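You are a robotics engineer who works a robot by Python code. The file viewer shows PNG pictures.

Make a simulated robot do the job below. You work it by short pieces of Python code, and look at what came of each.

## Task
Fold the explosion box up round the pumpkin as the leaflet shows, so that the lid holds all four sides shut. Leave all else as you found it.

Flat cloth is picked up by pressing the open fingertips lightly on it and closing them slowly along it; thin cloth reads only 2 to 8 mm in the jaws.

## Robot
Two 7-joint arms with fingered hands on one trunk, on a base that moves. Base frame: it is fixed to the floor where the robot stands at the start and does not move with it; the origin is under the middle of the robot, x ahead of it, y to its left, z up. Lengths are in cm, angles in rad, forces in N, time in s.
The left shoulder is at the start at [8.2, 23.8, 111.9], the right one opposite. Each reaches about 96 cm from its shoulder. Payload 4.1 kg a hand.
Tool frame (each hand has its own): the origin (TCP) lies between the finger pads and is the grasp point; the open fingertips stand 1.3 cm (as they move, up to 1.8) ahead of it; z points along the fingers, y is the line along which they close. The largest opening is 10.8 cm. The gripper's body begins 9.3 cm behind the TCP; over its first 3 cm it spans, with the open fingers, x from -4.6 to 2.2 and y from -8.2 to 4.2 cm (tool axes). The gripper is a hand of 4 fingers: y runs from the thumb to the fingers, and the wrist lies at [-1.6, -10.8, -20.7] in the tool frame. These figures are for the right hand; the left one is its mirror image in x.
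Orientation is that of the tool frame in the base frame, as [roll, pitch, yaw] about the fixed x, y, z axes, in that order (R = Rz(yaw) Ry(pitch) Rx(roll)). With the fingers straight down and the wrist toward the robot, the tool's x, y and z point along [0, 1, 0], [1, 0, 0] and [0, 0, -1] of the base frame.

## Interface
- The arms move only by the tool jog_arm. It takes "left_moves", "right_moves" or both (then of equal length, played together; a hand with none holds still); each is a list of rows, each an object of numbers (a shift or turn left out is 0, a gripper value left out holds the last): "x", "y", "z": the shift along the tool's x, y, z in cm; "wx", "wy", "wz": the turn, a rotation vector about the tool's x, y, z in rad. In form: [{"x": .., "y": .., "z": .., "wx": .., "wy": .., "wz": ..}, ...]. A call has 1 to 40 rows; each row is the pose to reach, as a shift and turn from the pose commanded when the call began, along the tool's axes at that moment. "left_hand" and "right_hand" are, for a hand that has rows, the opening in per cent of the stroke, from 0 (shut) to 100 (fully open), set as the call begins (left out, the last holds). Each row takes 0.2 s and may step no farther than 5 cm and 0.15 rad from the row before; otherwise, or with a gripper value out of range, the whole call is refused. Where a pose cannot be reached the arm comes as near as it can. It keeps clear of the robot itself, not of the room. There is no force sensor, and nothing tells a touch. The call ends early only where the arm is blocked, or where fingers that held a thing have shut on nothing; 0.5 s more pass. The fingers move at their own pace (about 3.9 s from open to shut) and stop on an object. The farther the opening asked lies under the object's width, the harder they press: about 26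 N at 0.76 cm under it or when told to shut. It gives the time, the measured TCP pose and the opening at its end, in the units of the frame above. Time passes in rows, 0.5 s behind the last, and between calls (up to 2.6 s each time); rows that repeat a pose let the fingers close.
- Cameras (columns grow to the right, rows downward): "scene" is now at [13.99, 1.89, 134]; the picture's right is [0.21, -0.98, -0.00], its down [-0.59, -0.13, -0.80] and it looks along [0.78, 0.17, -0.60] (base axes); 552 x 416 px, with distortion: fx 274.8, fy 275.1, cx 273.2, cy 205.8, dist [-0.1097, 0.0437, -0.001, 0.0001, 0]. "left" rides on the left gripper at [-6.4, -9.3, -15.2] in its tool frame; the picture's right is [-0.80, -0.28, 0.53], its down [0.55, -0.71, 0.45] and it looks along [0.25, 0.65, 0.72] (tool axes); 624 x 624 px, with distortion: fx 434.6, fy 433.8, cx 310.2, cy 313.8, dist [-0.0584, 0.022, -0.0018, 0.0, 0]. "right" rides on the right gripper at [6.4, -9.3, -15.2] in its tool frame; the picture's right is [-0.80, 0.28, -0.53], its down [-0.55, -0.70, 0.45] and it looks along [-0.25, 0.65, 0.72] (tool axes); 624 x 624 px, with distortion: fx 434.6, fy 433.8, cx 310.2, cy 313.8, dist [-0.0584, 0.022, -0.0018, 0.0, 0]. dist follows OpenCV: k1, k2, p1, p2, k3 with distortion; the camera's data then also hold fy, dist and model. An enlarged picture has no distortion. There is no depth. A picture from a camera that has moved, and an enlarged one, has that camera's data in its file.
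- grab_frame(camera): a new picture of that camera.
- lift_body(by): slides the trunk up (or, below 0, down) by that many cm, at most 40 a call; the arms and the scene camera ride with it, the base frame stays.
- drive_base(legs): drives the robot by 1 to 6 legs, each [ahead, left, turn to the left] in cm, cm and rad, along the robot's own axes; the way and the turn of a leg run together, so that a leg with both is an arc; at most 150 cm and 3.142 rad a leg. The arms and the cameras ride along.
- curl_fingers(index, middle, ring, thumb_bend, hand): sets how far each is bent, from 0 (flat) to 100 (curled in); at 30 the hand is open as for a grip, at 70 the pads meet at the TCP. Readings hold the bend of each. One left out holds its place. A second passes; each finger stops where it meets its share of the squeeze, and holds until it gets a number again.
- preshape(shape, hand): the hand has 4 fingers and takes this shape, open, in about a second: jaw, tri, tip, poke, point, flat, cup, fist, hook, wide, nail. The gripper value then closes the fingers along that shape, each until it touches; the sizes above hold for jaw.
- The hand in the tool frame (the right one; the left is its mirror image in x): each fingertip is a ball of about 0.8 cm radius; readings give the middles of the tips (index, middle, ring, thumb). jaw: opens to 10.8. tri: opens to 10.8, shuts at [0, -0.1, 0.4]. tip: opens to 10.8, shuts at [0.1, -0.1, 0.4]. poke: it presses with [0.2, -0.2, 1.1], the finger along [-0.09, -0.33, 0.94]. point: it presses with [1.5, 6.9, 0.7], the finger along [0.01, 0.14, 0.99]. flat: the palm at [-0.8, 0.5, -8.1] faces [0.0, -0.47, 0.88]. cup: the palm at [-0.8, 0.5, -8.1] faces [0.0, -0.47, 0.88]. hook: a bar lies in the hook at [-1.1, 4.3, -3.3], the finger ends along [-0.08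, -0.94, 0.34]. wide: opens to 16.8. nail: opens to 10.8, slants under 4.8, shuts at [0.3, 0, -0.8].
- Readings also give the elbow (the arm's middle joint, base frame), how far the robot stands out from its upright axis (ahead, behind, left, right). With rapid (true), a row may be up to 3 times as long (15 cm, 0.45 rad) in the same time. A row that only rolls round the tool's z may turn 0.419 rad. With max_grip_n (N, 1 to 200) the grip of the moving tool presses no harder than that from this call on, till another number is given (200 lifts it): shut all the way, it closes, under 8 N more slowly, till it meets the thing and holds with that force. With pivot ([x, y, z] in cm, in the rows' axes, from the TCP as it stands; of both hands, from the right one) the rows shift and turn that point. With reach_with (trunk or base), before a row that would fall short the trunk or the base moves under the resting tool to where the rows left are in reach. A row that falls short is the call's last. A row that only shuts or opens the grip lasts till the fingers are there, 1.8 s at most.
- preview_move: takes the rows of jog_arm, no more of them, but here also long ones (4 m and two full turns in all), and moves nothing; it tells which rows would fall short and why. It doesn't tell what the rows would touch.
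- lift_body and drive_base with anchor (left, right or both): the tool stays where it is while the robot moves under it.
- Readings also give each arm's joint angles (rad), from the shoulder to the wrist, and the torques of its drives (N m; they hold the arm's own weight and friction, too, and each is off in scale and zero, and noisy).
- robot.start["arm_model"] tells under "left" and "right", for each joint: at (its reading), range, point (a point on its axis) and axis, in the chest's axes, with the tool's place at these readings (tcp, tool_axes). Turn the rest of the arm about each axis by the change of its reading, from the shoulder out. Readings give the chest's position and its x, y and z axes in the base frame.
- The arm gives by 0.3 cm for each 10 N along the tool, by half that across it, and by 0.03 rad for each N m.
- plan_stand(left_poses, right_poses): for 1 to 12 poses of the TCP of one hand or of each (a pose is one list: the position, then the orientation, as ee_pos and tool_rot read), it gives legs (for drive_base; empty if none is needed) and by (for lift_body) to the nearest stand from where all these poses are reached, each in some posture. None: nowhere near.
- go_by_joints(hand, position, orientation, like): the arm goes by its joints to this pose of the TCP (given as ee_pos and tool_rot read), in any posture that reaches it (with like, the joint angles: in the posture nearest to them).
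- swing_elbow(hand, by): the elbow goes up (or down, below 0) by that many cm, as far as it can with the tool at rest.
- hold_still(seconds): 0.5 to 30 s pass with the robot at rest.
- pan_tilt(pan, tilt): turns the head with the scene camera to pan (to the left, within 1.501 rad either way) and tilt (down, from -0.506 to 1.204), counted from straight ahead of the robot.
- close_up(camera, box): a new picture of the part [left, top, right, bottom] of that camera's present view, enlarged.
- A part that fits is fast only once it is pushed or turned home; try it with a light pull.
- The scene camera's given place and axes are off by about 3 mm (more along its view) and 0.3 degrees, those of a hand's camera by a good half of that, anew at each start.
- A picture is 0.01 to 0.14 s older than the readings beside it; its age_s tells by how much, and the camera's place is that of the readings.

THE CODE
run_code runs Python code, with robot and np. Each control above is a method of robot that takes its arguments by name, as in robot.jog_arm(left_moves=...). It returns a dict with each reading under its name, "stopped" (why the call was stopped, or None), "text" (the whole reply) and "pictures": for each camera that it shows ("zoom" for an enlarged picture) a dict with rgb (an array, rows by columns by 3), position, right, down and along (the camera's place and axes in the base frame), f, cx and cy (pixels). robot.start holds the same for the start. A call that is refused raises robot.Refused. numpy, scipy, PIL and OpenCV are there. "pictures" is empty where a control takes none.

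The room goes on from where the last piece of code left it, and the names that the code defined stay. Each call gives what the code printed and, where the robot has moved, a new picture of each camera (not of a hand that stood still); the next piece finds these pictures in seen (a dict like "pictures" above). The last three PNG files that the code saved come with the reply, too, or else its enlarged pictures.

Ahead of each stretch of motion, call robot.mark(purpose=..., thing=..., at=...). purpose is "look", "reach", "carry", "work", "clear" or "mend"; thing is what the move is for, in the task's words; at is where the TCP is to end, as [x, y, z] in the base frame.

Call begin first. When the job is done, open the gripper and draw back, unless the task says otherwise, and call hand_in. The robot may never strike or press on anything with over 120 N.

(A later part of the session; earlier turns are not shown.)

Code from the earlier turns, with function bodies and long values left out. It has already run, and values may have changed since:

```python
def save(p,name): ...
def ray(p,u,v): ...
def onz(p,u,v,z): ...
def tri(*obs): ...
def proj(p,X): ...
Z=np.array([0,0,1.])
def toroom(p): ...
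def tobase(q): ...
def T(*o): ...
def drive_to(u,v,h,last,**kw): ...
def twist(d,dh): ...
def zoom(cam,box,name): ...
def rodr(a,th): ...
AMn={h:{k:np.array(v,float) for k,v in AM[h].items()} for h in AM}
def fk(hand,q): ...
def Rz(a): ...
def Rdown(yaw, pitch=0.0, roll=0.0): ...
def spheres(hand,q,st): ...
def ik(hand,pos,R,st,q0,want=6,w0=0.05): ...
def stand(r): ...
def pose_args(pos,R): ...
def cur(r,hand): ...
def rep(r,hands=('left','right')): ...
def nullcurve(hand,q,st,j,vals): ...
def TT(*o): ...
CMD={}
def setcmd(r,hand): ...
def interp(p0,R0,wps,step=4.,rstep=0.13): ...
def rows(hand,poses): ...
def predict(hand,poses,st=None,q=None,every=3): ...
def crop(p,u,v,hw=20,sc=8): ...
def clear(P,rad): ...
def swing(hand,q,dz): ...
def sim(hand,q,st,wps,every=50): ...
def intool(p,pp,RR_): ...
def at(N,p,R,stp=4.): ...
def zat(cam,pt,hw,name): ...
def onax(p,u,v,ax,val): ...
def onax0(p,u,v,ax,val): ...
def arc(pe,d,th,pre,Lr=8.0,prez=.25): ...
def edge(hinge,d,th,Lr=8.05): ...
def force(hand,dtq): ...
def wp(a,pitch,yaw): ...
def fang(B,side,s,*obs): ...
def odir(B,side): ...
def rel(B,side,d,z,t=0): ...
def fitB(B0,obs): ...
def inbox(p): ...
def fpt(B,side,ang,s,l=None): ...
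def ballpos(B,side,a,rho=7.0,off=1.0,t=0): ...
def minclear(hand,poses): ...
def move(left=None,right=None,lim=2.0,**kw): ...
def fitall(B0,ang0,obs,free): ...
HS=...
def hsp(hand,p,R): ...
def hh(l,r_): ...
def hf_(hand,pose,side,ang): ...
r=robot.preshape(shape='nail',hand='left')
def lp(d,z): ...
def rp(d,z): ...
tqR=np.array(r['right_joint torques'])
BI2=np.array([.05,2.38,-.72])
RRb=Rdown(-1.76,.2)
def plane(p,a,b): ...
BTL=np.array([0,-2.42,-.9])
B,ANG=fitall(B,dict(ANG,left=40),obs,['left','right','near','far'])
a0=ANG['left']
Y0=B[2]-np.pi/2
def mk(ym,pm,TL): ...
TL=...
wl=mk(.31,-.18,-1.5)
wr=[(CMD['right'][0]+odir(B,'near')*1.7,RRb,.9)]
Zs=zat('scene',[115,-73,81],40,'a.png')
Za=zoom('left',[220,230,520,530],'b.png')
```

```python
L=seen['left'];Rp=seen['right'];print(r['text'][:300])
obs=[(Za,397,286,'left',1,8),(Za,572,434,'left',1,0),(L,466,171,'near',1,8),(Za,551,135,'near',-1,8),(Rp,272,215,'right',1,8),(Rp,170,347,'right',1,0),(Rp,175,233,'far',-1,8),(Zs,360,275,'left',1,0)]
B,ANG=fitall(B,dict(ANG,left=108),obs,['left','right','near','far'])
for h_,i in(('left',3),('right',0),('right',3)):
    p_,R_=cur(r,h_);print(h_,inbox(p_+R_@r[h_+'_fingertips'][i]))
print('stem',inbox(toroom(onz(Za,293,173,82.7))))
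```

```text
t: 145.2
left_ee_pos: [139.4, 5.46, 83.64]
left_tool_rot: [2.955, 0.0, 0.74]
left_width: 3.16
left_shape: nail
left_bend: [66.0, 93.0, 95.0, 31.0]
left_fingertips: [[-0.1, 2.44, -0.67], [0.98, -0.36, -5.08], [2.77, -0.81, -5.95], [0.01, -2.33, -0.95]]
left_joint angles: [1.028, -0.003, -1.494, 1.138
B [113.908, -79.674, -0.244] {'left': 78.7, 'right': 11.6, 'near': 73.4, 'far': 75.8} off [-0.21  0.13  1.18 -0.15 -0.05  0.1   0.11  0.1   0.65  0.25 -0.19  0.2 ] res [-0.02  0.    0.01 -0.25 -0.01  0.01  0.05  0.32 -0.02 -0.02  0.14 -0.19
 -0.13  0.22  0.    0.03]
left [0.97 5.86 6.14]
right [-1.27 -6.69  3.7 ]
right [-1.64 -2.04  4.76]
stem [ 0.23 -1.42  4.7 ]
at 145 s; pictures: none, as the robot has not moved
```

```python
Za=zoom('left',[250,160,560,470],'a.png');Zb=zoom('right',[130,190,470,530],'b.png');Zs=zat('scene',[114,-81,81],50,'c.png')
print(toroom(Za['position']),toroom(L['position']),toroom(Zb['position']),toroom(Rp['position']))
print(robot.preview_move(left_moves=[dict(x=0)],right_moves=[dict(x=0)])['text'])
for n,p in (('a.png',Za),('b.png',Zb),('c.png',Zs)): save((255*(p['rgb']/255.)**.65).astype(np.uint8),n)
```

```text
[108.63 -65.55  96.74] [108.63 -65.55  96.74] [118.76 -78.7   98.12] [118.76 -78.7   98.12]
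every row is in reach
left fingertips at the last pose, as now bent (base frame): [[140.8, 3.9, 84.9], [139.2, 7.3, 88.7], [140.1, 8.8, 89.5], [137.7, 7.4, 84.2]]
right fingertips at the last pose, as now bent (base frame): [[140.3, -5.4, 81.8], [138.6, -4.0, 86.6], [136.9, -4.6, 87.5], [138.2, -1.1, 82.8]]
at 145 s; pictures: scene, a.png, b.png, c.png
```

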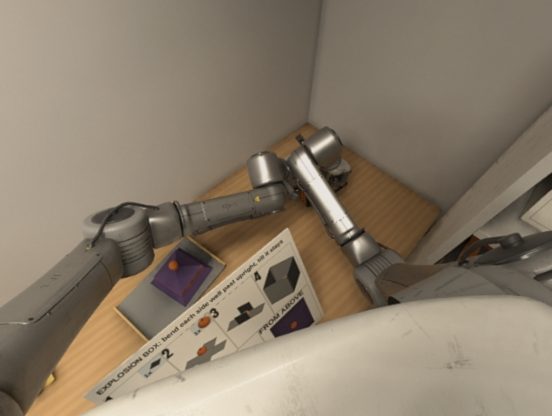

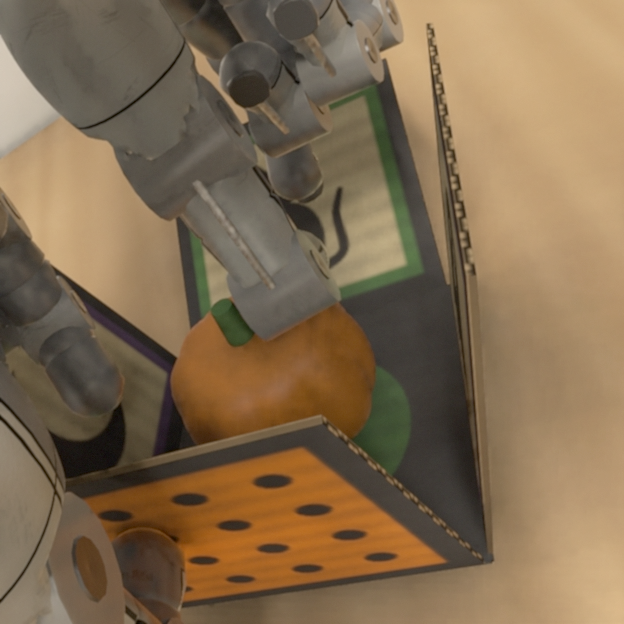

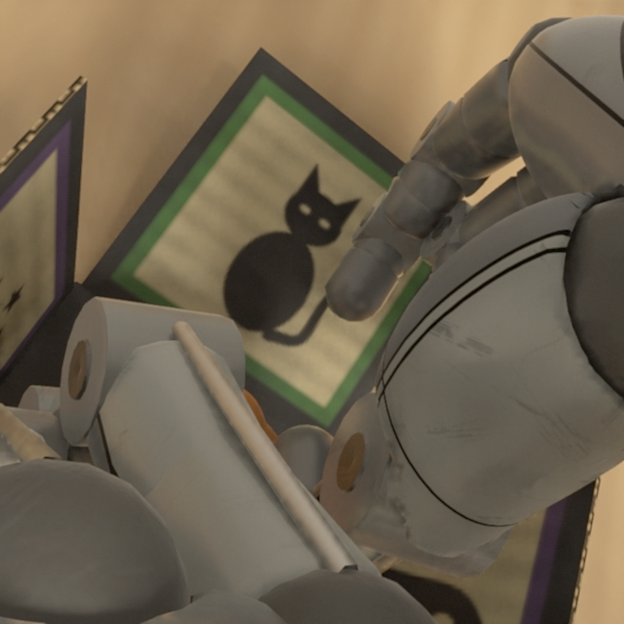

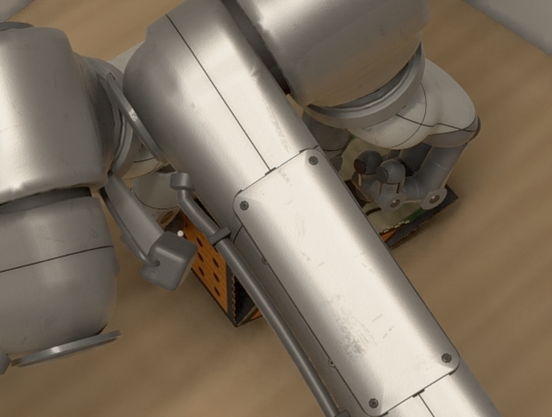

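```python
print('near-left base',T((Za,493,560),(Zs,237,328)))
print('right flap near corner',T((Za,386,60),(Zs,459,199)))
for n,p,uv in (('NL',Za,(493,560)),('NR',Za,(449,285)),('FR',Zb,(78,283)),('NLs',Zs,(237,328))): print(n,toroom(onz(p,*uv,78.0)))
obs=[(Za,322,419,'left',1,8),(Za,493,560,'left',1,0),(Za,449,285,'right',-1,0),(Za,430,23,'near',1,8),(Za,474,274,'near',-1,8),(Za,386,60,'right',-1,8),(Zb,262,47,'right',1,8),(Zb,78,283,'right',1,0),(Zb,86,78,'far',-1,8),(Zs,237,328,'left',1,0),(Zs,459,199,'right',-1,8)]
B,ANG=fitall(B,dict(ANG,left=80),obs,['left','right','near','far'])
```

```text
near-left base (array([110.78, -74.36,  79.09]), [0.02, 0.02])
right flap near corner (array([107.23, -89.8 ,  80.75]), [0.01, 0.01])
NL [110.91 -74.92  78.  ]
NR [108.91 -82.68  78.  ]
FR [117.05 -84.63  78.  ]
NLs [111.18 -74.94  78.  ]
B [114.049, -79.821, -0.238] {'left': 80.5, 'right': 13.1, 'near': 72.3, 'far': 75.6} off [-0.14 -0.07  0.3  -0.08  0.15  0.49  0.22 -0.08 -0.03] res [ 0.12 -0.01 -0.03 -0.11 -0.2  -0.38 -0.16 -0.15  0.2   0.67  0.07  0.01
 -0.03 -0.09  0.15 -0.16 -0.14  0.25 -0.06  0.03  0.07 -0.01]
at 145 s; pictures: none, as the robot has not moved
```

```python
B=(114.0,-79.6,-0.238)
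pl,Rl_=CMD['left'];th0=inbox(pl+Rl_@BTL);print(th0)
YL=-1.6
wl=[at(BTL,rel(B,'left',d,z,-1),Rdown(y_,p_)) for d,z,y_,p_ in ((6.8,84,-1.48,-.17),(8.3,83.7,-1.52,-.15),(9.8,83.1,-1.56,-.12),(11.4,82.6,YL,-.1),(12.3,82.8,YL,-.1),(12.6,86.3,YL,-.1))]+[(rel(B,'left',19,86,-1.5),Rdown(YL-.1,-.15))]
RRb=Rdown(-1.85,.2)
wr=[(CMD['right'][0]+Z*1.0,CMD['right'][1],.3),at(BI2,rel(B,'right',13,83.2,-.8),RRb,2.2),at(BI2,rel(B,'right',13,79.7,-.8),RRb,1.8)]
predict('left',interp(*CMD['left'],wl),every=4);predict('right',interp(*CMD['right'],wr),every=2)
q=swing('right',r['right_joint angles'],-3);print(spheres('right',q,stand(r))[4]);predict('right',interp(*CMD['right'],wr),q=q,every=3)
```

```text
[1.07 5.17 5.6 ]
3 [117.59 -71.25  81.95] err 0.01 el [120.34 -26.44 113.42] q [ 1.11  0.12 -1.63  1.25  0.74 -0.47  0.58] cl [ 8.5  32.62 11.16  9.04]
7 [119.25 -64.36  85.88] err 0.01 el [125.07 -18.85 115.9 ] q [ 1.12  0.36 -1.62  1.56  0.71 -0.47  0.58] cl [ 9.77 38.05  6.43 12.84]
8 [119.94 -61.49  86.  ] err 0.01 el [126.06 -16.01 116.5 ] q [ 1.11  0.44 -1.64  1.63  0.71 -0.42  0.55] cl [ 9.84 40.65  5.44 12.9 ]
1 [111.26 -83.51  82.06] err 0.01 el [ 81.2  -63.58  95.76] q [ 0.28  0.2  -0.1   1.6  -0.22 -1.81  1.43] cl [ 7.75  2.66 16.31  9.8 ]
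3 [111.26 -83.51  82.56] err 0.01 el [ 81.3  -63.66  95.81] q [ 0.28  0.2  -0.1   1.61 -0.22 -1.82  1.42] cl [ 7.82  2.63 16.31 10.3 ]
5 [110.95 -87.6   82.83] err 0.01 el [ 82.11 -65.77  96.8 ] q [ 0.32  0.25 -0.05  1.54 -0.18 -1.8   1.43] cl [10.01  1.16 16.35 10.58]
7 [110.79 -89.65  81.22] err 0.01 el [ 82.31 -66.57  97.19] q [ 0.33  0.27 -0.03  1.46 -0.17 -1.74  1.45] cl [10.84  0.63 16.38  8.98]
8 [110.79 -89.65  79.47] err 0.01 el [ 82.14 -66.33  97.04] q [ 0.33  0.26 -0.04  1.41 -0.17 -1.69  1.47] cl [10.63  0.72 16.38  7.23]
[ 82.93 -60.33  95.36]
2 [111.26 -83.51  82.31] err 0.01 el [ 83.09 -60.43  95.44] q [ 0.29  0.1   0.02  1.58 -0.34 -1.77  1.31] cl [ 4.87  6.3  16.31 10.05]
5 [110.95 -87.6   82.83] err 0.01 el [ 84.04 -62.87  96.41] q [ 0.34  0.15  0.08  1.51 -0.31 -1.76  1.32] cl [ 7.    4.64 16.35 10.58]
8 [110.79 -89.65  79.47] err 0.01 el [ 83.99 -63.69  96.66] q [ 0.35  0.17  0.09  1.39 -0.3  -1.66  1.36] cl [ 7.75  3.95 16.38  7.23]
at 145 s; pictures: none, as the robot has not moved
```

```python
robot.mark(purpose='mend',thing='left and right sides of the box, from behind',at=list(tobase(wr[-1][0])))
wl=[at(BTL,rel(B,'left',d,z,-1),Rdown(y_,p_)) for d,z,y_,p_ in ((6.8,84,-1.48,-.17),(8.3,83.7,-1.52,-.15),(9.8,83.2,-1.56,-.12),(11.2,83,YL,-.1),(11.9,83.5,YL,-.1),(12.2,86.5,YL,-.1))]+[(rel(B,'left',19,86,-1.5),Rdown(YL-.1,-.15))]
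move(left=wl)
r=robot.preshape(shape='point',hand='left');rep(r,['left'])
r=robot.swing_elbow(hand='right',by=-1);rep(r,['right'])
move(right=wr)
Zs=zat('scene',[114,-79,81],55,'a.png')
```

```text
left min clear [ 6.81 29.32  5.45  9.44 29.71]
left cmd [119.94 -61.49  86.  ] err [-0.1   0.95  0.48] [-0.013, -0.001, -0.003]
stopped None t 147.7 stand [ 74.62 -26.99  -0.41 130.93]
left [119.84 -60.54  86.48] y [-0.13 -0.98  0.16] z [-0.02 -0.16 -0.99] w 3.23 nail [66.0, 93.0, 95.0, 30.0] 
  elbow [126.22 -14.87 116.58] q [ 1.1   0.47 -1.63  1.68  0.66 -0.44  0.57] clear [ 9.51 41.12  5.01 13.87 44.49]
  tips [[-0.1, 2.44, -0.67], [0.98, -0.36, -5.08], [2.77, -0.81, -5.95], [-0.01, -2.51, -0.93]] 
  tips room [[119.43, -62.81, 87.54], [120.95, -59.5, 91.44], [122.8, -59.16, 92.23], [120.17, -57.93, 86.99]] 
  tq [21.21, 3.2, 11.91, 4.9, -1.27, 0.52, -0.04]
stopped None t 149.3 stand [ 74.45 -27.19  -0.41 130.8 ]
left [119.92 -60.61  86.7 ] y [-0.13 -0.98  0.16] z [-0.02 -0.16 -0.99] w 0.0 point [26.0, 98.0, 98.0, 94.0] 
  elbow [126.28 -14.89 116.67] q [ 1.11  0.47 -1.63  1.68  0.67 -0.44  0.57] clear [ 9.38 40.84  5.14 13.7  44.24]
  tips [[-1.58, 6.71, 0.19], [0.91, -0.68, -5.93], [2.75, -1.05, -6.51], [-1.11, 3.62, -2.8]] 
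  tips room [[117.49, -67.01, 87.56], [121.03, -59.14, 92.45], [122.91, -58.93, 92.97], [118.41, -63.58, 90.03]] 
  tq [20.85, 3.21, 12.08, 4.42, -1.19, 0.5, -0.09]
stopped None t 149.7 stand [ 74.45 -27.2   -0.41 130.8 ]
right [111.46 -83.38  81.39] y [-0.18 -0.96 -0.2 ] z [ 0.04  0.2  -0.98] w 3.34 nail [65.0, 93.0, 95.0, 30.0] 
  elbow [ 80.82 -63.45  95.72] q [ 0.27  0.2  -0.1   1.6  -0.22 -1.79  1.43] clear [ 7.73  2.63 16.36  9.44 18.44]
  tips [[0.06, 2.39, -0.8], [-0.88, -0.41, -5.13], [-2.78, -0.81, -5.97], [0.0, -2.49, -0.86]] 
  tips room [[111.06, -85.85, 81.69], [110.47, -83.84, 86.5], [108.65, -83.27, 87.4], [111.88, -81.16, 82.73]] 
  tq [16.07, 3.58, 1.68, 9.51, -1.41, 0.42, 0.3]
right min clear [ 7.73  0.57 16.31  7.23 12.45]
Traceback (most recent call last):
  File "code108", line 7, in <module>
    move(right=wr)
    ~~~~^^^^^^^^^^
  File "code80", line 16, in move
    assert m[[0,1,2,4]].min()>lim,'too near'
           ^^^^^^^^^^^^^^^^^^^^^^
AssertionError: too near
at 150 s; pictures: scene, left
```

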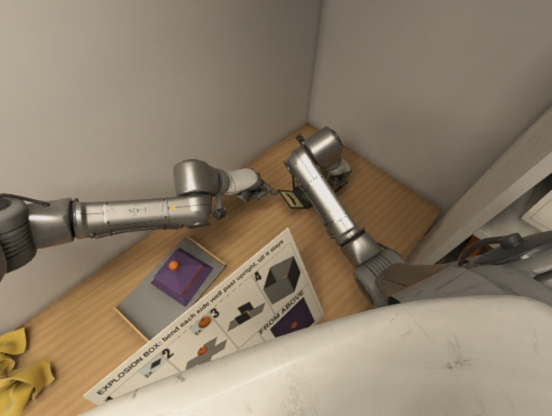

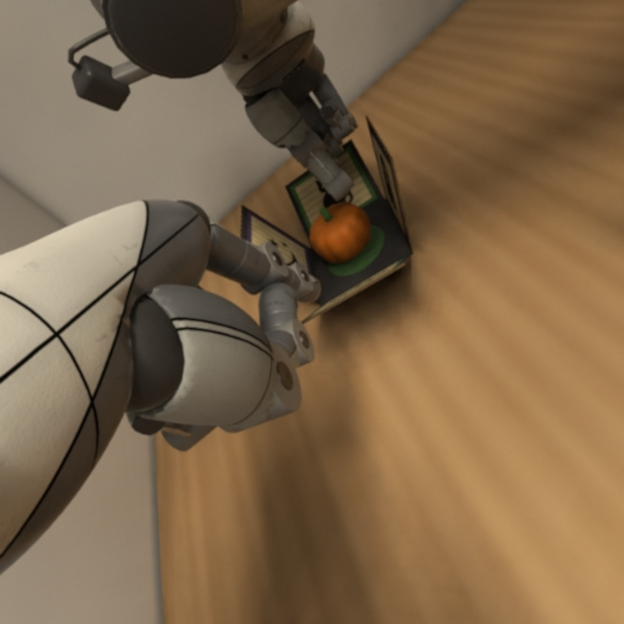

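```python
CMD['left']=(CMD['left'][0]+[-.05,.88,.56],cur(r,'left')[1])
Za=zoom('left',[220,100,450,330],'a.png');Zb=zoom('right',[100,190,480,570],'b.png');Zs=zat('scene',[114,-79,81],50,'c.png')
for n,p in (('a.png',Za),('b.png',Zb),('c.png',Zs)): save((255*(p['rgb']/255.)**.65).astype(np.uint8),n)
for y_,p_,t_ in ((-1.85,.12,-1.5),(-1.95,.12,-1.5),(-2.05,.15,-2),(-1.9,.05,-1.5),(-2.2,.2,-1),(-2.2,.2,1)):
    RRb=Rdown(y_,p_);wr=[(CMD['right'][0]+Z*1.0,CMD['right'][1]),at(BI2,rel(B,'right',12.8,83.2,t_),RRb,2.2),at(BI2,rel(B,'right',12.8,79.9,t_),RRb,1.8)]
    print(y_,p_,t_,minclear('right',interp(*CMD['right'],wr)))
```

```text
-1.85 0.12 -1.5 [ 7.83  0.45 16.31  7.14 13.57]
-1.95 0.12 -1.5 [ 7.83  1.48 15.93  7.14 13.6 ]
-2.05 0.15 -2 [ 7.83  2.3  16.    7.26 13.45]
-1.9 0.05 -1.5 [ 7.83  1.01 15.93  6.84 14.23]
-2.2 0.2 -1 [ 7.83  2.6  14.81  7.43 12.74]
-2.2 0.2 1 [ 7.83  2.6  12.87  7.43 12.26]
at 150 s; pictures: a.png, b.png, c.png
```

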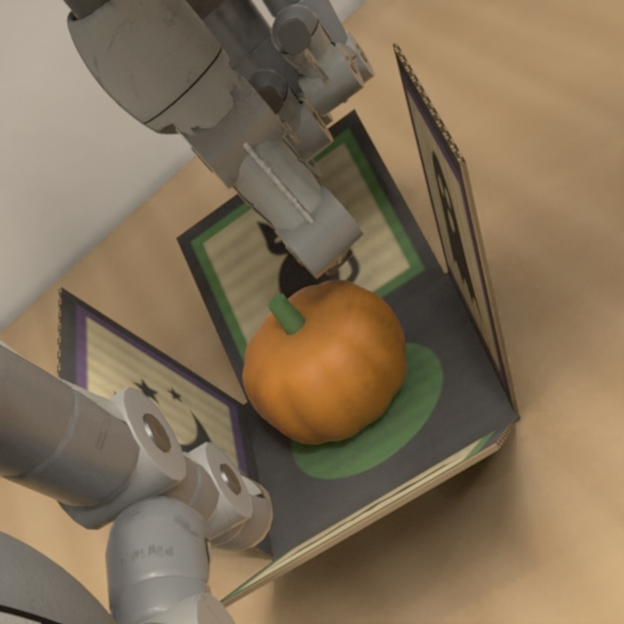

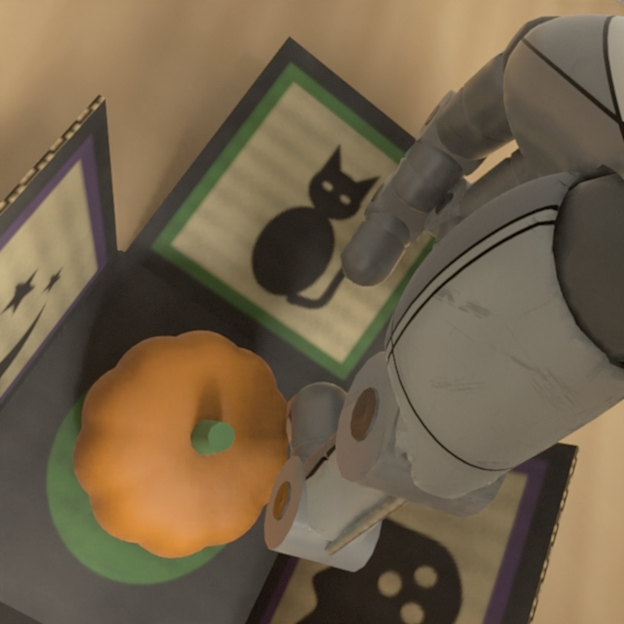

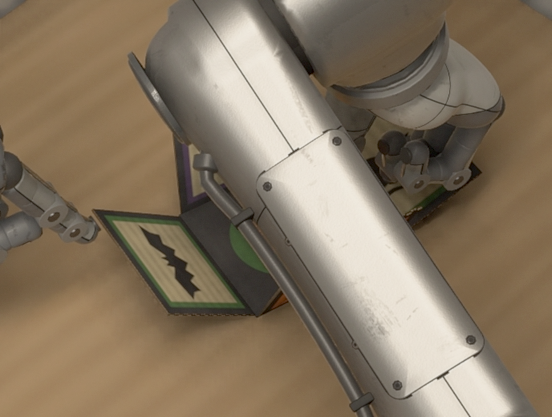

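```python
obs=[(Za,498,447,'left',1,8),(Za,520,418,'left',1,0),(Za,395,44,'near',1,8),(Za,463,162,'near',-1,8),(Za,355,110,'right',-1,8),(Za,177,239,'right',1,8),(Za,61,289,'far',-1,8),(Zb,290,37,'right',1,8),(Zb,121,250,'right',1,0),(Zb,104,97,'far',-1,8),(Zb,576,447,'near',1,8),(Zs,257,318,'left',1,0),(Zs,482,173,'right',-1,8),(Zs,92,209,'left',-1,8),(Zs,169,314,'left',1,8)]
B,ANG=fitall(B,dict(ANG,left=45,right=22),obs,['left','right','near','far'])
print('stem',inbox(T((Za,277,301),(Zb,220,436))[0]))
HSn=HS.copy();HSp=HS.copy()
HSp[:5]=[[1.58,6.71,.19,.9],[1.55,6.45,-1.6,1.25],[1.5,6,-2.9,1],[1.4,5.6,-4.1,1.4],[1.15,4.3,-6.3,1.2]]
HSp[13:18]=[[1.1,3.6,-2.8,1],[1,1.2,-2.3,1.5],[.8,0,-3.5,1.2],[.5,-1.5,-4.7,1.8],[.3,-2,-8.3,2.3]]
SH={'left':HSp,'right':HSn}
def hsp(hand,p,R):
    H=SH[hand];P=H[:,:3]*([-1,1,1] if hand=='left' else 1);return p+P@R.T,H[:,3]
BP=np.array([-1.58,6.71,.19]);RLp=Rdown(B[2]-np.pi/2+.05,-.15);TL=-0.0
a0=ANG['left']
wl=[at(BP,rel(B,'left',12.3,85,.5),RLp)]+[at(BP,rel(B,'left',12.3,z,.5),RLp) for z in (84,83.3,82.9,82.6)]+[at(BP,rel(B,'left',d,82.5,.5),RLp) for d in (11.7,11,10.4)]+[at(BP,ballpos(B,'left',a,6.9,1,.5),RLp) for a in (52,63,75,87,98,107,115,121,126,130,133,135.5)]
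YR=-2.27
wr=[(CMD['right'][0]+Z*1.3,CMD['right'][1]),at(BI2,rel(B,'right',12.9,83.2,.2),Rdown(-2.14,.2),2.2),at(BI2,rel(B,'right',12.9,79.8,.2),Rdown(YR,.2),1.8),at(BI2,rel(B,'right',11.4,79.8,.2),Rdown(YR,.2),1.8)]+[at(BI2,ballpos(B,'right',a,7.0,1,.2),Rdown(YR,p_)) for a,p_ in ((29,.22),(39,.25),(50,.28),(59,.3))]
PL=interp(*CMD['left'],wl);PR=interp(*CMD['right'],wr);print(len(PL),len(PR));PR+=[PR[-1]]*(len(PL)-len(PR))
print([hh(a,b)[0] for a,b in zip(PL,PR)][-8:]);print([hf_('right',b,'far',75) for b in PR[:12]],[hf_('right',b,'near',73) for b in PR[:5]],[hf_('right',PR[-1],'left',a) for a in (110,120,130,137)],[hf_('left',a,'far',75) for a in PL[-10:]])
predict('left',PL,every=7);predict('right',PR[:12],every=3)
print(robot.preview_move(left_moves=rows('left',PL),right_moves=rows('right',PR))['text'])
```

```text
B [113.993, -79.509, -0.241] {'left': 37.9, 'right': 26.4, 'near': 72.8, 'far': 74.0} off [ 0.01 -0.01 -0.17 -0.   -0.05 -0.13 -0.01  0.06 -0.05] res [-0.01 -0.03 -0.04  0.12  0.01 -0.02  0.02  0.02  0.03 -0.01  0.02 -0.03
 -0.02 -0.06 -0.04 -0.   -0.01  0.14 -0.01 -0.04  0.06 -0.1  -0.   -0.03
  0.01 -0.02  0.02  0.03 -0.03  0.02]
stem [ 0.22 -0.63  4.77]
20 11
[np.float64(5.0), np.float64(4.1), np.float64(3.2), np.float64(2.7), np.float64(2.3), np.float64(2.0), np.float64(1.8), np.float64(1.7)]
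[np.float64(6.3), np.float64(5.1), np.float64(3.8), np.float64(3.0), np.float64(2.4), np.float64(1.9), np.float64(1.0), np.float64(1.0), np.float64(1.3), np.float64(1.7), np.float64(2.0), np.float64(2.0)] [np.float64(2.0), np.float64(3.7), np.float64(5.2), np.float64(6.9), np.float64(6.8)] [np.float64(2.4), np.float64(1.3), np.float64(1.1), np.float64(1.4)] [np.float64(5.8), np.float64(5.5), np.float64(4.7), np.float64(3.9), np.float64(3.2), np.float64(2.7), np.float64(2.3), np.float64(2.0), np.float64(1.9), np.float64(1.7)]
6 [118.96 -62.47  81.69] err 0.01 el [124.94 -18.41 115.27] q [ 1.11  0.37 -1.72  1.5   0.75 -0.31  0.48] cl [ 9.37 40.12  6.56  8.58]
13 [117.04 -70.27  84.13] err 0.01 el [122.89 -25.98 117.39] q [ 1.22  0.19 -1.74  1.34  0.9  -0.3   0.48] cl [ 9.45 34.87  8.61 11.02]
19 [116.28 -73.33  82.78] err 0.01 el [120.63 -29.64 117.41] q [ 1.25  0.08 -1.79  1.2   1.01 -0.25  0.43] cl [ 9.24 33.08 10.87  9.68]
2 [112.02 -87.82  82.93] err 0.0 el [ 84.86 -65.19  97.37] q [ 0.38  0.21 -0.01  1.45 -0.24 -1.85  1.58] cl [ 8.51  3.37 14.59 10.69]
5 [112.66 -90.16  79.57] err 0.0 el [ 87.76 -65.54  98.77] q [ 0.46  0.19  0.06  1.22 -0.26 -1.8   1.8 ] cl [ 7.59  4.95 13.52  7.33]
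8 [113.33 -87.43  81.57] err 0.01 el [ 87.87 -64.14  98.28] q [ 0.45  0.16  0.07  1.32 -0.25 -1.88  1.79] cl [ 6.29  5.92 13.39  9.34]
11 [113.72 -85.87  83.55] err 0.0 el [ 88.13 -63.45  98.16] q [ 0.45  0.13  0.09  1.4  -0.24 -1.94  1.76] cl [ 5.58  6.52 13.56 11.32]
every row is in reach
left fingertips at the last pose, as now bent (base frame): [[138.7, 1.7, 83.4], [137.7, 10.0, 88.7], [138.9, 11.0, 89.2], [137.6, 4.9, 86.1]]
right fingertips at the last pose, as now bent (base frame): [[142.4, -6.1, 83.6], [141.5, -4.6, 88.5], [139.7, -4.4, 89.5], [142.7, -1.5, 85.1]]
at 150 s; pictures: scene
```

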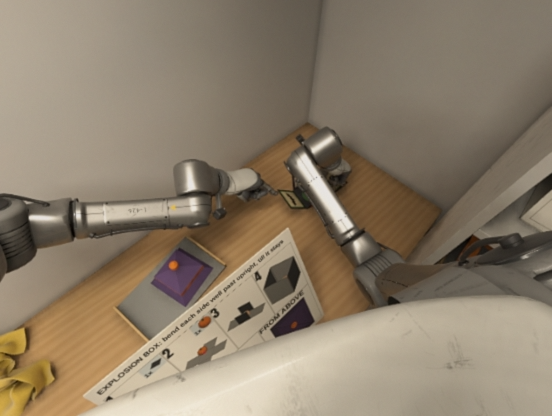

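```python
def lfp(a,t=.5): return ballpos(B,'left',a,8.15,0,t)+odir(B,'left')*.8-Z*.75
wl=[at(BP,rel(B,'left',12.4,85.3,.5),RLp)]+[at(BP,rel(B,'left',d,z,.5),RLp) for d,z in ((12.4,84.3),(12.4,83.3),(12.3,82.5),(12.1,82.1),(11.7,82.0),(11.3,82.1))]+[at(BP,lfp(a),RLp) for a in (42,50,59,68)]+[at(BP,ballpos(B,'left',a,rho,1,.5),RLp) for a,rho in ((76,7.35),(86,7.2),(96,7.05),(105,6.9),(113,6.9),(120,6.9))]
robot.mark(purpose='work',thing='left side of the box',at=list(tobase(wl[-1][0])))
move(left=wl,right=wr)
Za=zoom('left',[200,130,530,460],'a.png');Zb=zoom('right',[100,250,470,620],'b.png');Zs=zat('scene',[114,-79,81],50,'c.png')
def bright():
    for n,p in (('a.png',Za),('b.png',Zb),('c.png',Zs)): save((255*(p['rgb']/255.)**.65).astype(np.uint8),n)
bright()
```

```text
left min clear [ 9.2  33.99  5.28  8.08 33.03]
right min clear [ 5.58  2.58 13.16  7.32 12.39]
left cmd [116.67 -71.74  83.71] err [-0.05 -0.24 -0.09] [-0.001, -0.001, 0.004]
right cmd [113.72 -85.87  83.55] err [ 0.06  0.04 -0.14] [-0.001, -0.003, -0.001]
stopped None t 154.1 stand [ 74.54 -27.24  -0.41 131.09]
left [116.62 -71.98  83.62] y [-0.18 -0.97  0.15] z [-0.03 -0.15 -0.99] w 0.0 point [28.0, 100.0, 100.0, 99.0] 
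  elbow [122.12 -27.4  117.13] q [ 1.22  0.14 -1.73  1.28  0.93 -0.31  0.45] clear [ 9.03 33.92  9.58 11.15 32.77]
  tips [[-1.56, 6.78, -0.04], [1.08, -0.66, -6.05], [2.67, -1.13, -6.72], [-1.09, 3.42, -2.85]] 
  tips room [[113.84, -78.27, 84.68], [117.96, -70.65, 89.5], [119.63, -70.39, 90.1], [115.0, -74.68, 86.95]] 
  tq [21.54, 1.82, 11.37, 3.05, -1.19, 0.51, -0.06]
right [113.78 -85.82  83.41] y [-0.61 -0.73 -0.3 ] z [ 0.19  0.23 -0.95] w 3.29 nail [66.0, 93.0, 95.0, 30.0] 
  elbow [ 87.78 -62.96  98.23] q [ 0.45  0.13  0.1   1.42 -0.25 -1.94  1.76] clear [ 5.51  6.65 13.59 11.86 15.46]
  tips [[0.06, 2.39, -0.8], [-0.88, -0.41, -5.13], [-2.78, -0.81, -5.97], [0.0, -2.49, -0.86]] 
  tips room [[112.2, -87.79, 83.46], [112.36, -86.11, 88.43], [110.99, -84.79, 89.34], [115.14, -84.2, 84.97]] 
  tq [20.29, 4.38, 0.76, 9.56, -1.23, 0.21, 0.18]
at 154 s; pictures: scene, right, left, a.png, b.png, c.png
```

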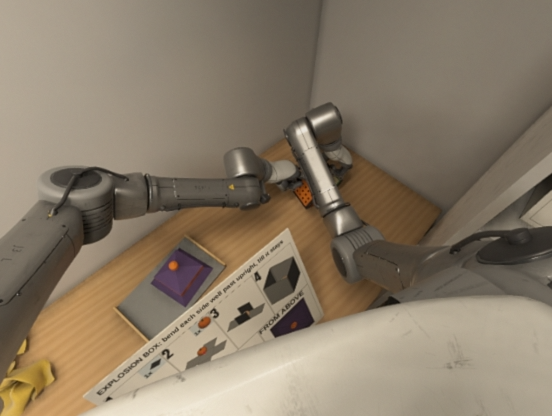

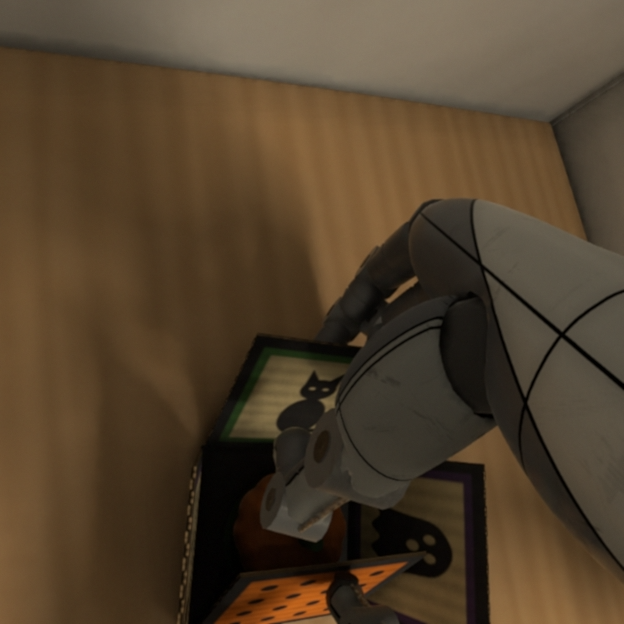

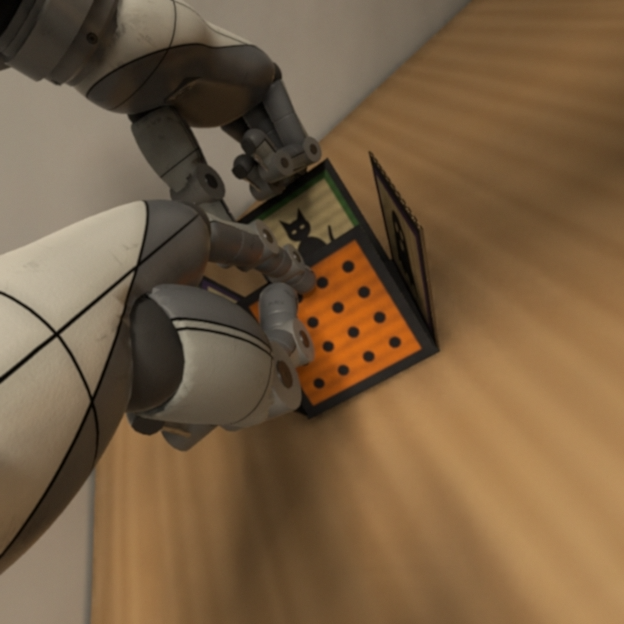

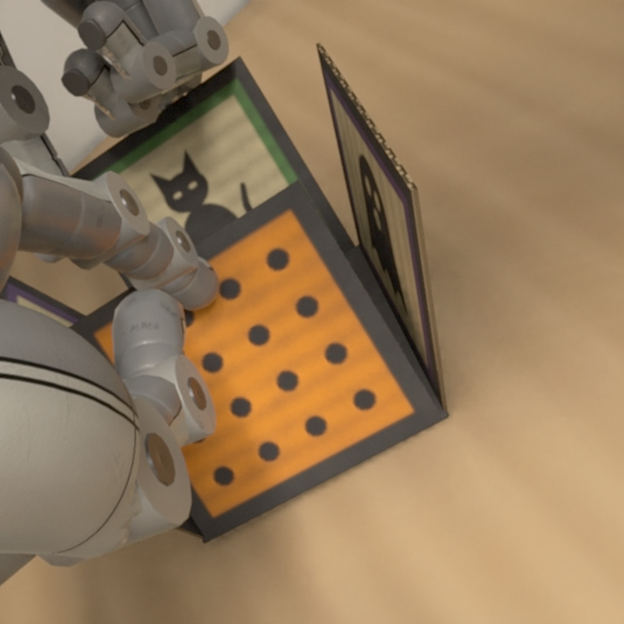

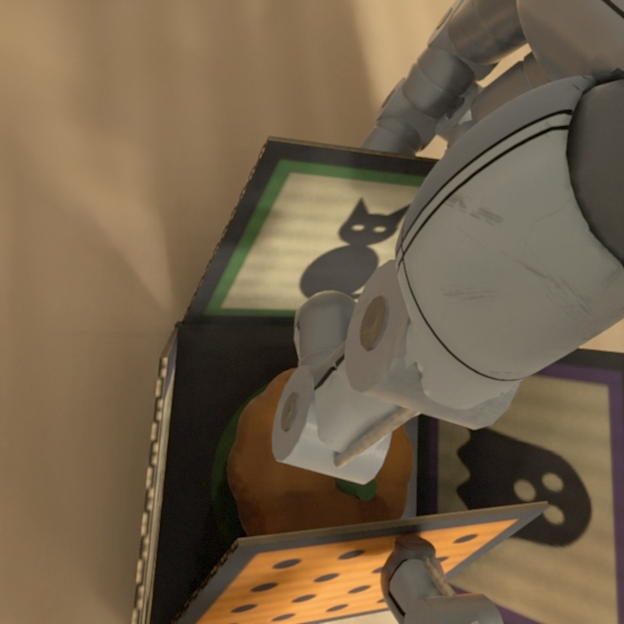

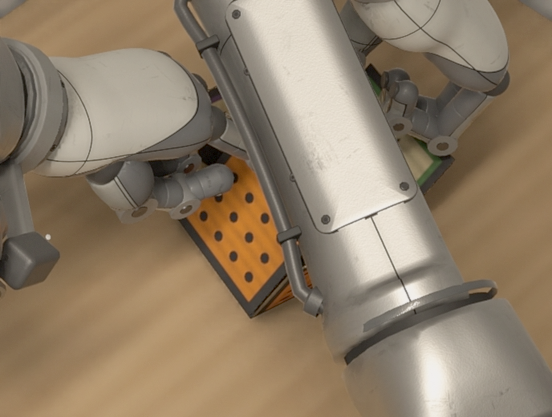

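```python
obs=[(Za,301,179,'left',1,8),(Za,449,415,'left',1,0),(Za,204,543,'left',-1,0),(Za,318,44,'near',1,8),(Za,414,189,'near',-1,8),(Za,239,57,'right',-1,8),(Zb,268,138,'right',1,8),(Zb,179,322,'right',1,0),(Zb,238,540,'left',-1,8),(Zb,549,503,'left',1,8),(Zs,250,320,'left',1,0),(Zs,455,157,'right',-1,8)]
B,ANG=fitall(B,dict(ANG,left=118,right=58),obs,['left','right','near'])
print(inbox(CMD['left'][0]+RLp@BP),inbox(ballpos(B,'left',ANG['left'],6.9,1,.5)))
BP=np.array([-1.56,6.85,0.0])
wl=[at(BP,ballpos(B,'left',a,6.8,1,.3),RLp) for a in (122,126,129,132,134.5,136.5,138)]
print([hh(x,CMD['right'])[0] for x in wl])
tq0=np.array(r['left_joint torques'])
move(left=wl);print(force('left',np.array(r['left_joint torques'])-tq0))
Za=zoom('left',[200,130,530,460],'a.png');Zb=zoom('right',[100,250,470,620],'b.png');Zs=zat('scene',[114,-79,81],50,'c.png');bright()
```

```text
B [114.115, -79.152, -0.256] {'left': 122.0, 'right': 55.0, 'near': 71.6} off [-0.04  0.13 -0.09  0.09 -0.16 -0.02 -0.05  0.03  0.23] res [-0.33 -0.08 -0.01  0.11  0.32  0.03  0.03 -0.07 -0.07 -0.05  0.04  0.06
 -0.11  0.02  0.11  0.03 -0.06 -0.11  0.06  0.08  0.04 -0.12 -0.04  0.13]
[-0.55  1.06  6.53] [-0.5   1.22  6.43]
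[np.float64(2.9), np.float64(2.6), np.float64(2.4), np.float64(2.2), np.float64(2.1), np.float64(2.0), np.float64(1.9)]
left min clear [ 9.4  33.43  9.59  9.22 31.7 ]
left cmd [116.56 -73.07  82.32] err [ 0.03 -0.15 -0.11] [-0.003, 0.0, 0.002]
stopped None t 155.8 stand [ 74.53 -27.22  -0.41 131.09]
left [116.59 -73.22  82.21] y [-0.19 -0.97  0.15] z [-0.03 -0.15 -0.99] w 10.34 point [28.0, 100.0, 100.0, 99.0] 
  elbow [120.4  -28.95 116.49] q [ 1.23  0.08 -1.77  1.19  0.99 -0.26  0.4 ] clear [ 9.4  33.47 10.85  9.71 31.61]
  tips [[-1.46, 6.81, 0.02], [1.08, -0.66, -6.05], [2.67, -1.13, -6.72], [-1.09, 3.42, -2.85]] 
  tips room [[113.89, -79.56, 83.23], [117.94, -71.87, 88.09], [119.61, -71.62, 88.68], [114.96, -75.91, 85.55]] 
  tq [21.32, 1.24, 10.75, 2.28, -1.14, 0.44, -0.08]
[ 0.75 -3.45 -3.77]
at 156 s; pictures: scene, left, a.png, b.png, c.png
```

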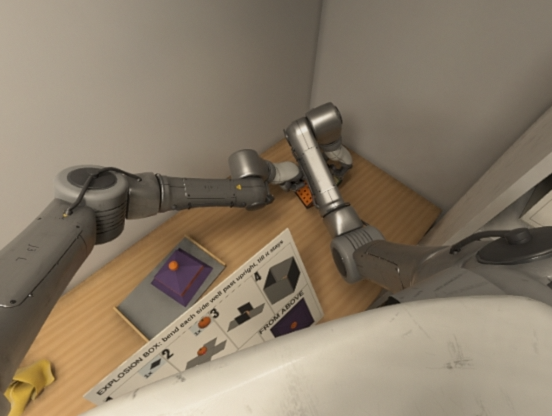

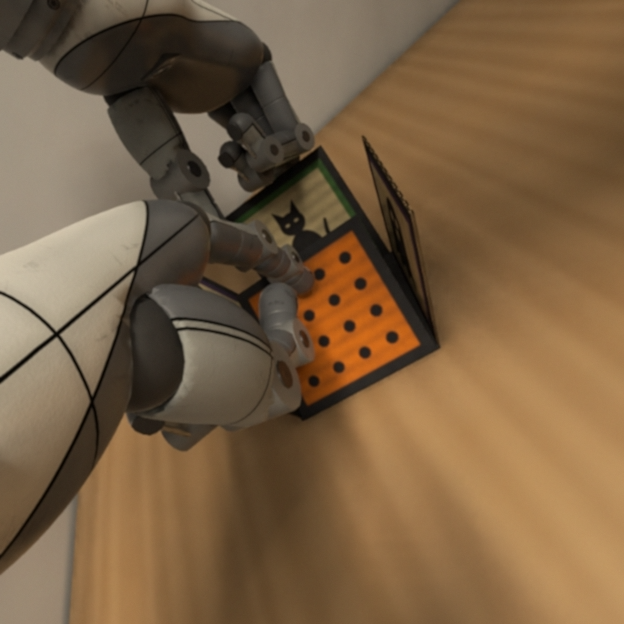

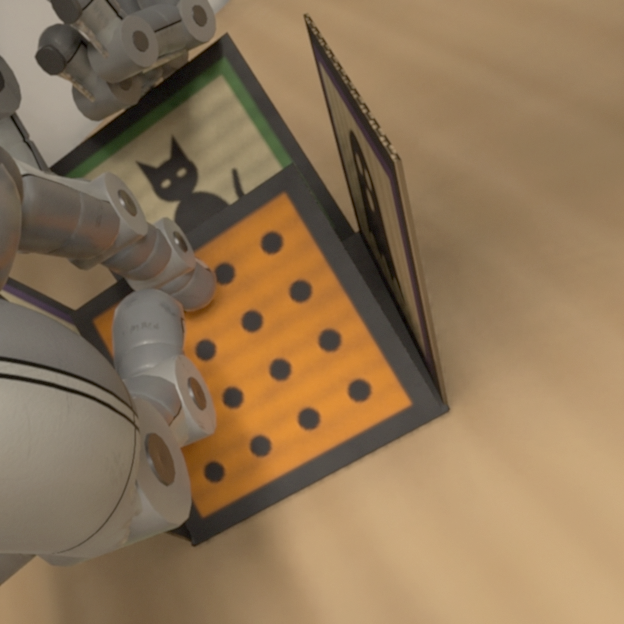

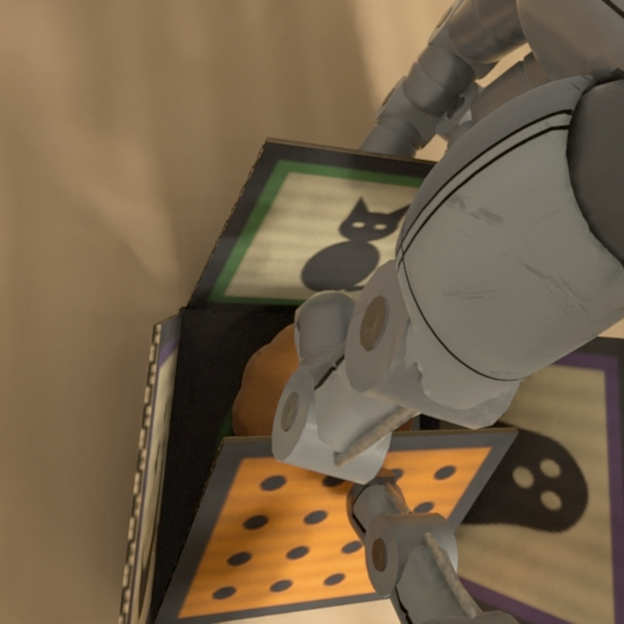

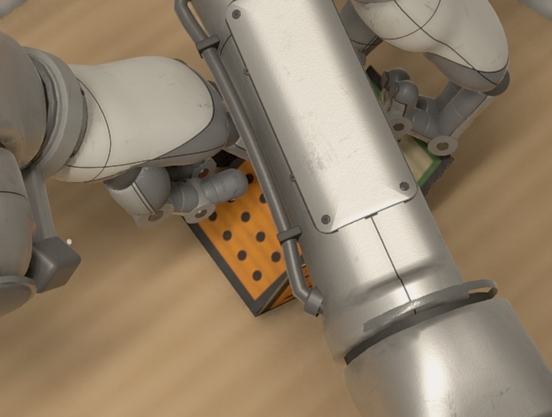

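```python
obs=[(Za,294,162,'left',1,8),(Za,450,409,'left',1,0),(Za,193,546,'left',-1,0),(Za,305,15,'near',1,8),(Za,398,158,'near',-1,8),(Za,227,32,'right',-1,8),(Zb,266,139,'right',1,8),(Zb,183,307,'right',1,0),(Zb,223,437,'left',-1,8),(Zb,519,428,'left',1,8),(Zs,255,318,'left',1,0),(Zs,454,157,'right',-1,8)]
B,ANG=fitall(B,dict(ANG,left=136,right=58),obs,['left','right','near'])
lb=at(BP,ballpos(B,'left',86,4.3,1,0),Rdown(B[2]-np.pi/2+.05,-.12))
def mkr(ye,pe_,ro,t=0.):
    return [at(BI2,ballpos(B,'right',a,6.9,1,t),Rdown(YR+(ye-YR)*f,.3+(pe_-.3)*g,ro*f)) for a,f,g in ((58,.12,0),(60,.25,.05),(64,.38,.12),(70,.5,.2),(78,.62,.3),(87,.74,.45),(96,.85,.6),(105,.94,.75),(113,1,.9),(119,1,1),(124,1,1),(128,1,1),(131,1,1))]
for ye,pe_,ro in ((-1.8,.5,0),(-1.8,.52,.25),(-1.8,.52,-.25),(-1.5,.52,.2),(-1.3,.52,0),(-1.3,.55,.2)):
    w=mkr(ye,pe_,ro);P=interp(*CMD['right'],w);print(ye,pe_,ro,len(P),minclear('right',P)[:2],min(hh(lb,x)[0] for x in w),[min(hf_('right',x,sd,a) for x in w) for sd,a in(('left',86),('near',72),('far',75))])
    predict('right',P,every=50)
```

```text
B [114.041, -79.56, -0.262] {'left': 133.8, 'right': 58.7, 'near': 72.8} off [-0.09  0.05 -0.13  0.16 -0.13 -0.07 -0.07  0.08  0.09] res [-0.18 -0.19 -0.05  0.12  0.18 -0.01  0.01 -0.03  0.01  0.09  0.02  0.02
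 -0.03  0.   -0.06  0.09  0.07 -0.03  0.04 -0.05  0.01 -0.1  -0.01  0.09]
-1.8 0.5 0 13 [4.56 5.37] -0.4 [np.float64(-0.2), np.float64(2.6), np.float64(2.6)]
12 [114.48 -77.43  84.42] err 0.01 el [ 85.56 -61.    96.55] q [ 0.36  0.09  0.03  1.63 -0.05 -1.96  1.41] cl [ 4.56  7.04 14.09 11.55]
-1.8 0.52 0.25 13 [4.09 5.37] -0.3 [np.float64(-0.1), np.float64(1.6), np.float64(2.6)]
12 [114.65 -77.48  84.48] err 0.01 el [ 82.15 -58.38  94.83] q [ 0.25  0.05  0.07  1.78 -0.06 -1.8   1.51] cl [ 4.09  7.87 17.98  9.83]
-1.8 0.52 -0.25 13 [-0.9   5.48] -0.2 [np.float64(-0.1), np.float64(3.7), np.float64(2.6)]
12 [114.3  -77.41  84.5 ] err 0.06 el [ 92.94 -57.63  99.64] q [ 0.54 -0.06  0.29  1.38 -0.37 -2.01  1.05] cl [-0.9  11.32 10.63 12.03]
-1.5 0.52 0.2 13 [6.11 3.37] 0.8 [np.float64(0.1), np.float64(2.4), np.float64(2.8)]
12 [113.9  -77.39  84.48] err 0.01 el [ 81.39 -61.5   95.3 ] q [ 0.26  0.14  0.03  1.77  0.09 -1.82  1.25] cl [ 6.95  4.67 17.86 10.3 ]
-1.3 0.52 0 13 [6.34 1.53] 1.7 [np.float64(0.4), np.float64(2.7), np.float64(2.3)]
12 [113.28 -77.49  84.47] err 0.01 el [ 83.17 -64.69  96.84] q [ 0.33  0.21 -0.05  1.67  0.14 -1.92  1.03] cl [ 8.55  2.65 15.69 11.84]
-1.3 0.55 0.2 13 [6.28 1.52] 1.9 [np.float64(0.5), np.float64(2.7), np.float64(2.8)]
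12 [113.42 -77.47  84.55] err 0.01 el [ 81.   -63.52  95.79] q [ 0.27  0.19  0.03  1.75  0.21 -1.83  1.09] cl [ 8.86  2.64 18.31 10.79]
at 156 s; pictures: none, as the robot has not moved
```

```python
c=[B[0],B[1],82]
Za=zat('left',c,200,'a.png');Zb=zat('right',c,200,'b.png');Zs=zat('scene',c,50,'c.png');bright()
rep(r)
```

```text
stopped None t 155.8 stand [ 74.53 -27.22  -0.41 131.09]
left [116.59 -73.22  82.21] y [-0.19 -0.97  0.15] z [-0.03 -0.15 -0.99] w 10.34 point [28.0, 100.0, 100.0, 99.0] 
  elbow [120.4  -28.95 116.49] q [ 1.23  0.08 -1.77  1.19  0.99 -0.26  0.4 ] clear [ 9.4  33.47 10.85  9.71 31.61]
  tips [[-1.46, 6.81, 0.02], [1.08, -0.66, -6.05], [2.67, -1.13, -6.72], [-1.09, 3.42, -2.85]] 
  tips room [[113.89, -79.56, 83.23], [117.94, -71.87, 88.09], [119.61, -71.62, 88.68], [114.96, -75.91, 85.55]] 
  tq [21.32, 1.24, 10.75, 2.28, -1.14, 0.44, -0.08]
right [113.78 -85.82  83.43] y [-0.61 -0.73 -0.3 ] z [ 0.19  0.23 -0.95] w 3.36 nail [65.0, 93.0, 95.0, 30.0] 
  elbow [ 87.78 -62.96  98.23] q [ 0.45  0.13  0.1   1.42 -0.25 -1.94  1.76] clear [ 5.5   6.67 13.61 11.88 15.47]
  tips [[0.06, 2.39, -0.8], [-0.88, -0.41, -5.13], [-2.78, -0.81, -5.97], [0.0, -2.49, -0.86]] 
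  tips room [[112.2, -87.78, 83.48], [112.37, -86.11, 88.45], [111.0, -84.78, 89.36], [115.15, -84.19, 84.99]] 
  tq [19.63, 3.49, -0.12, 8.78, -1.29, 0.14, 0.12]
at 156 s; pictures: a.png, b.png, c.png
```

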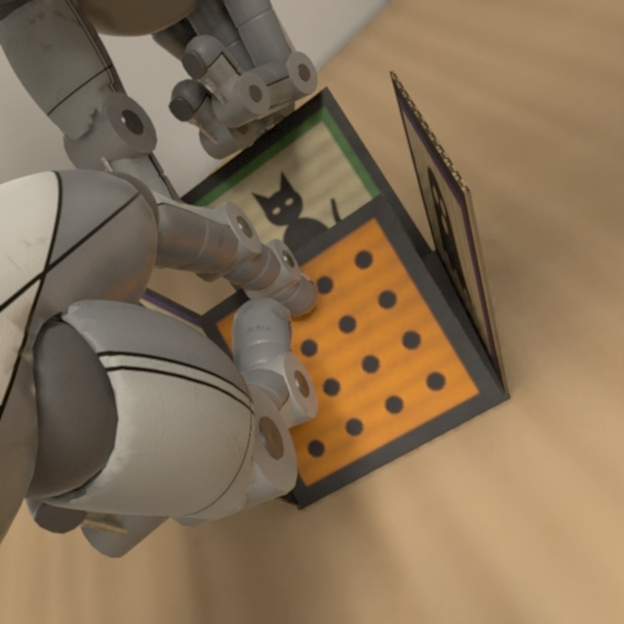

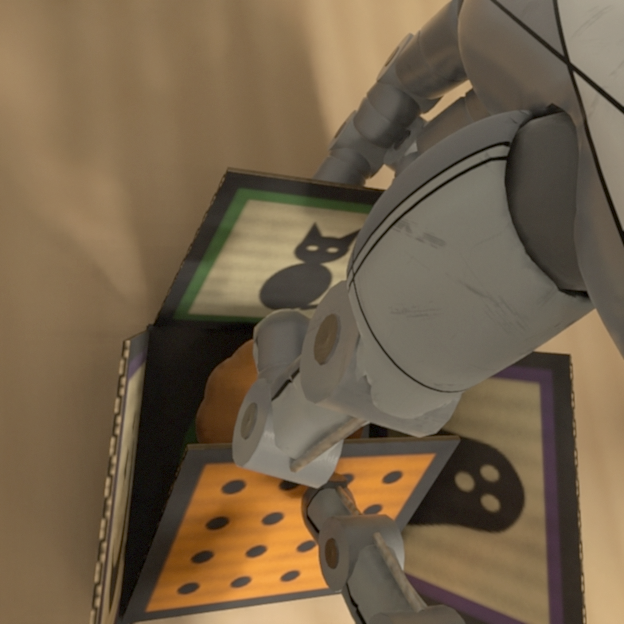

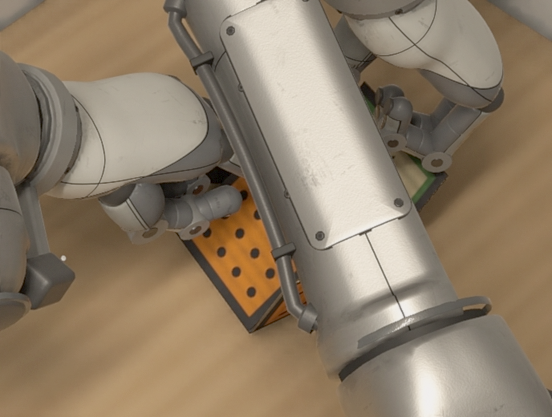

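```python
import io,contextlib
st=stand(r)
for cv in (-79.56,-78,-76.5):
  for yw in (-1.2,-1.5,-1.83,-2.1):
    with contextlib.redirect_stdout(io.StringIO()):
        q=sim('left',np.array(r['left_joint angles']),st,[((114.04+(cv+79.56)*.268,cv-1.5,90.3),Rdown(yw))])
    P,rad,t,Rt,el=spheres('left',q,st)
    print(cv,yw,t,q,clear(P,rad).min(axis=1))
print(AMn['left']['range'])
```

```text
-79.56 -1.2 [114.04 -81.06  90.3 ] [ 1.26 -0.18 -1.5   1.02  0.72 -0.85  0.95] [ 5.58 23.71 17.81 17.71 23.05]
-79.56 -1.5 [114.04 -81.05  90.3 ] [ 1.39 -0.14 -1.64  1.01  1.08 -0.61  0.62] [ 8.38 26.   16.18 17.71 22.75]
-79.56 -1.83 [114.04 -81.06  90.3 ] [ 1.48 -0.19 -1.68  0.85  1.74 -0.54 -0.17] [12.21 29.03 13.38 17.71 22.14]
-79.56 -2.1 [114.   -80.96  90.33] [ 1.4  -0.39 -1.15  0.37  1.69 -0.91 -0.91] [11.09 31.63  9.76 17.74 21.57]
-78 -1.2 [114.46 -79.5   90.3 ] [ 1.24 -0.13 -1.5   1.11  0.69 -0.88  0.98] [ 5.35 24.13 16.31 17.71 24.61]
-78 -1.5 [114.46 -79.5   90.3 ] [ 1.37 -0.08 -1.63  1.1   1.01 -0.63  0.66] [ 8.24 26.47 14.54 17.71 24.31]
-78 -1.83 [114.46 -79.49  90.3 ] [ 1.5  -0.12 -1.72  0.97  1.69 -0.49 -0.07] [12.08 29.69 12.97 17.71 23.7 ]
-78 -2.1 [114.46 -79.49  90.3 ] [ 1.43 -0.22 -1.47  0.68  1.91 -0.77 -0.74] [13.99 32.42  9.25 17.71 23.02]
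-76.5 -1.2 [114.86 -78.    90.3 ] [ 1.22 -0.08 -1.49  1.19  0.66 -0.91  0.99] [ 5.35 24.54 15.04 17.71 26.11]
-76.5 -1.5 [114.86 -78.    90.3 ] [ 1.35 -0.03 -1.62  1.18  0.96 -0.65  0.7 ] [ 7.82 27.   13.16 17.71 25.81]
-76.5 -1.83 [114.86 -78.    90.3 ] [ 1.51 -0.06 -1.76  1.07  1.64 -0.45  0.01] [11.7  30.45 12.56 17.71 25.2 ]
-76.5 -2.1 [114.86 -78.    90.3 ] [ 1.43 -0.14 -1.53  0.84  1.91 -0.71 -0.66] [14.39 32.78  8.85 17.71 24.52]
[[-1.15  2.97]
 [-0.4   2.57]
 [-2.57  2.57]
 [ 0.03  2.51]
 [-2.86  2.86]
 [-2.01  2.01]
 [-3.    3.  ]]
at 156 s; pictures: none, as the robot has not moved
```

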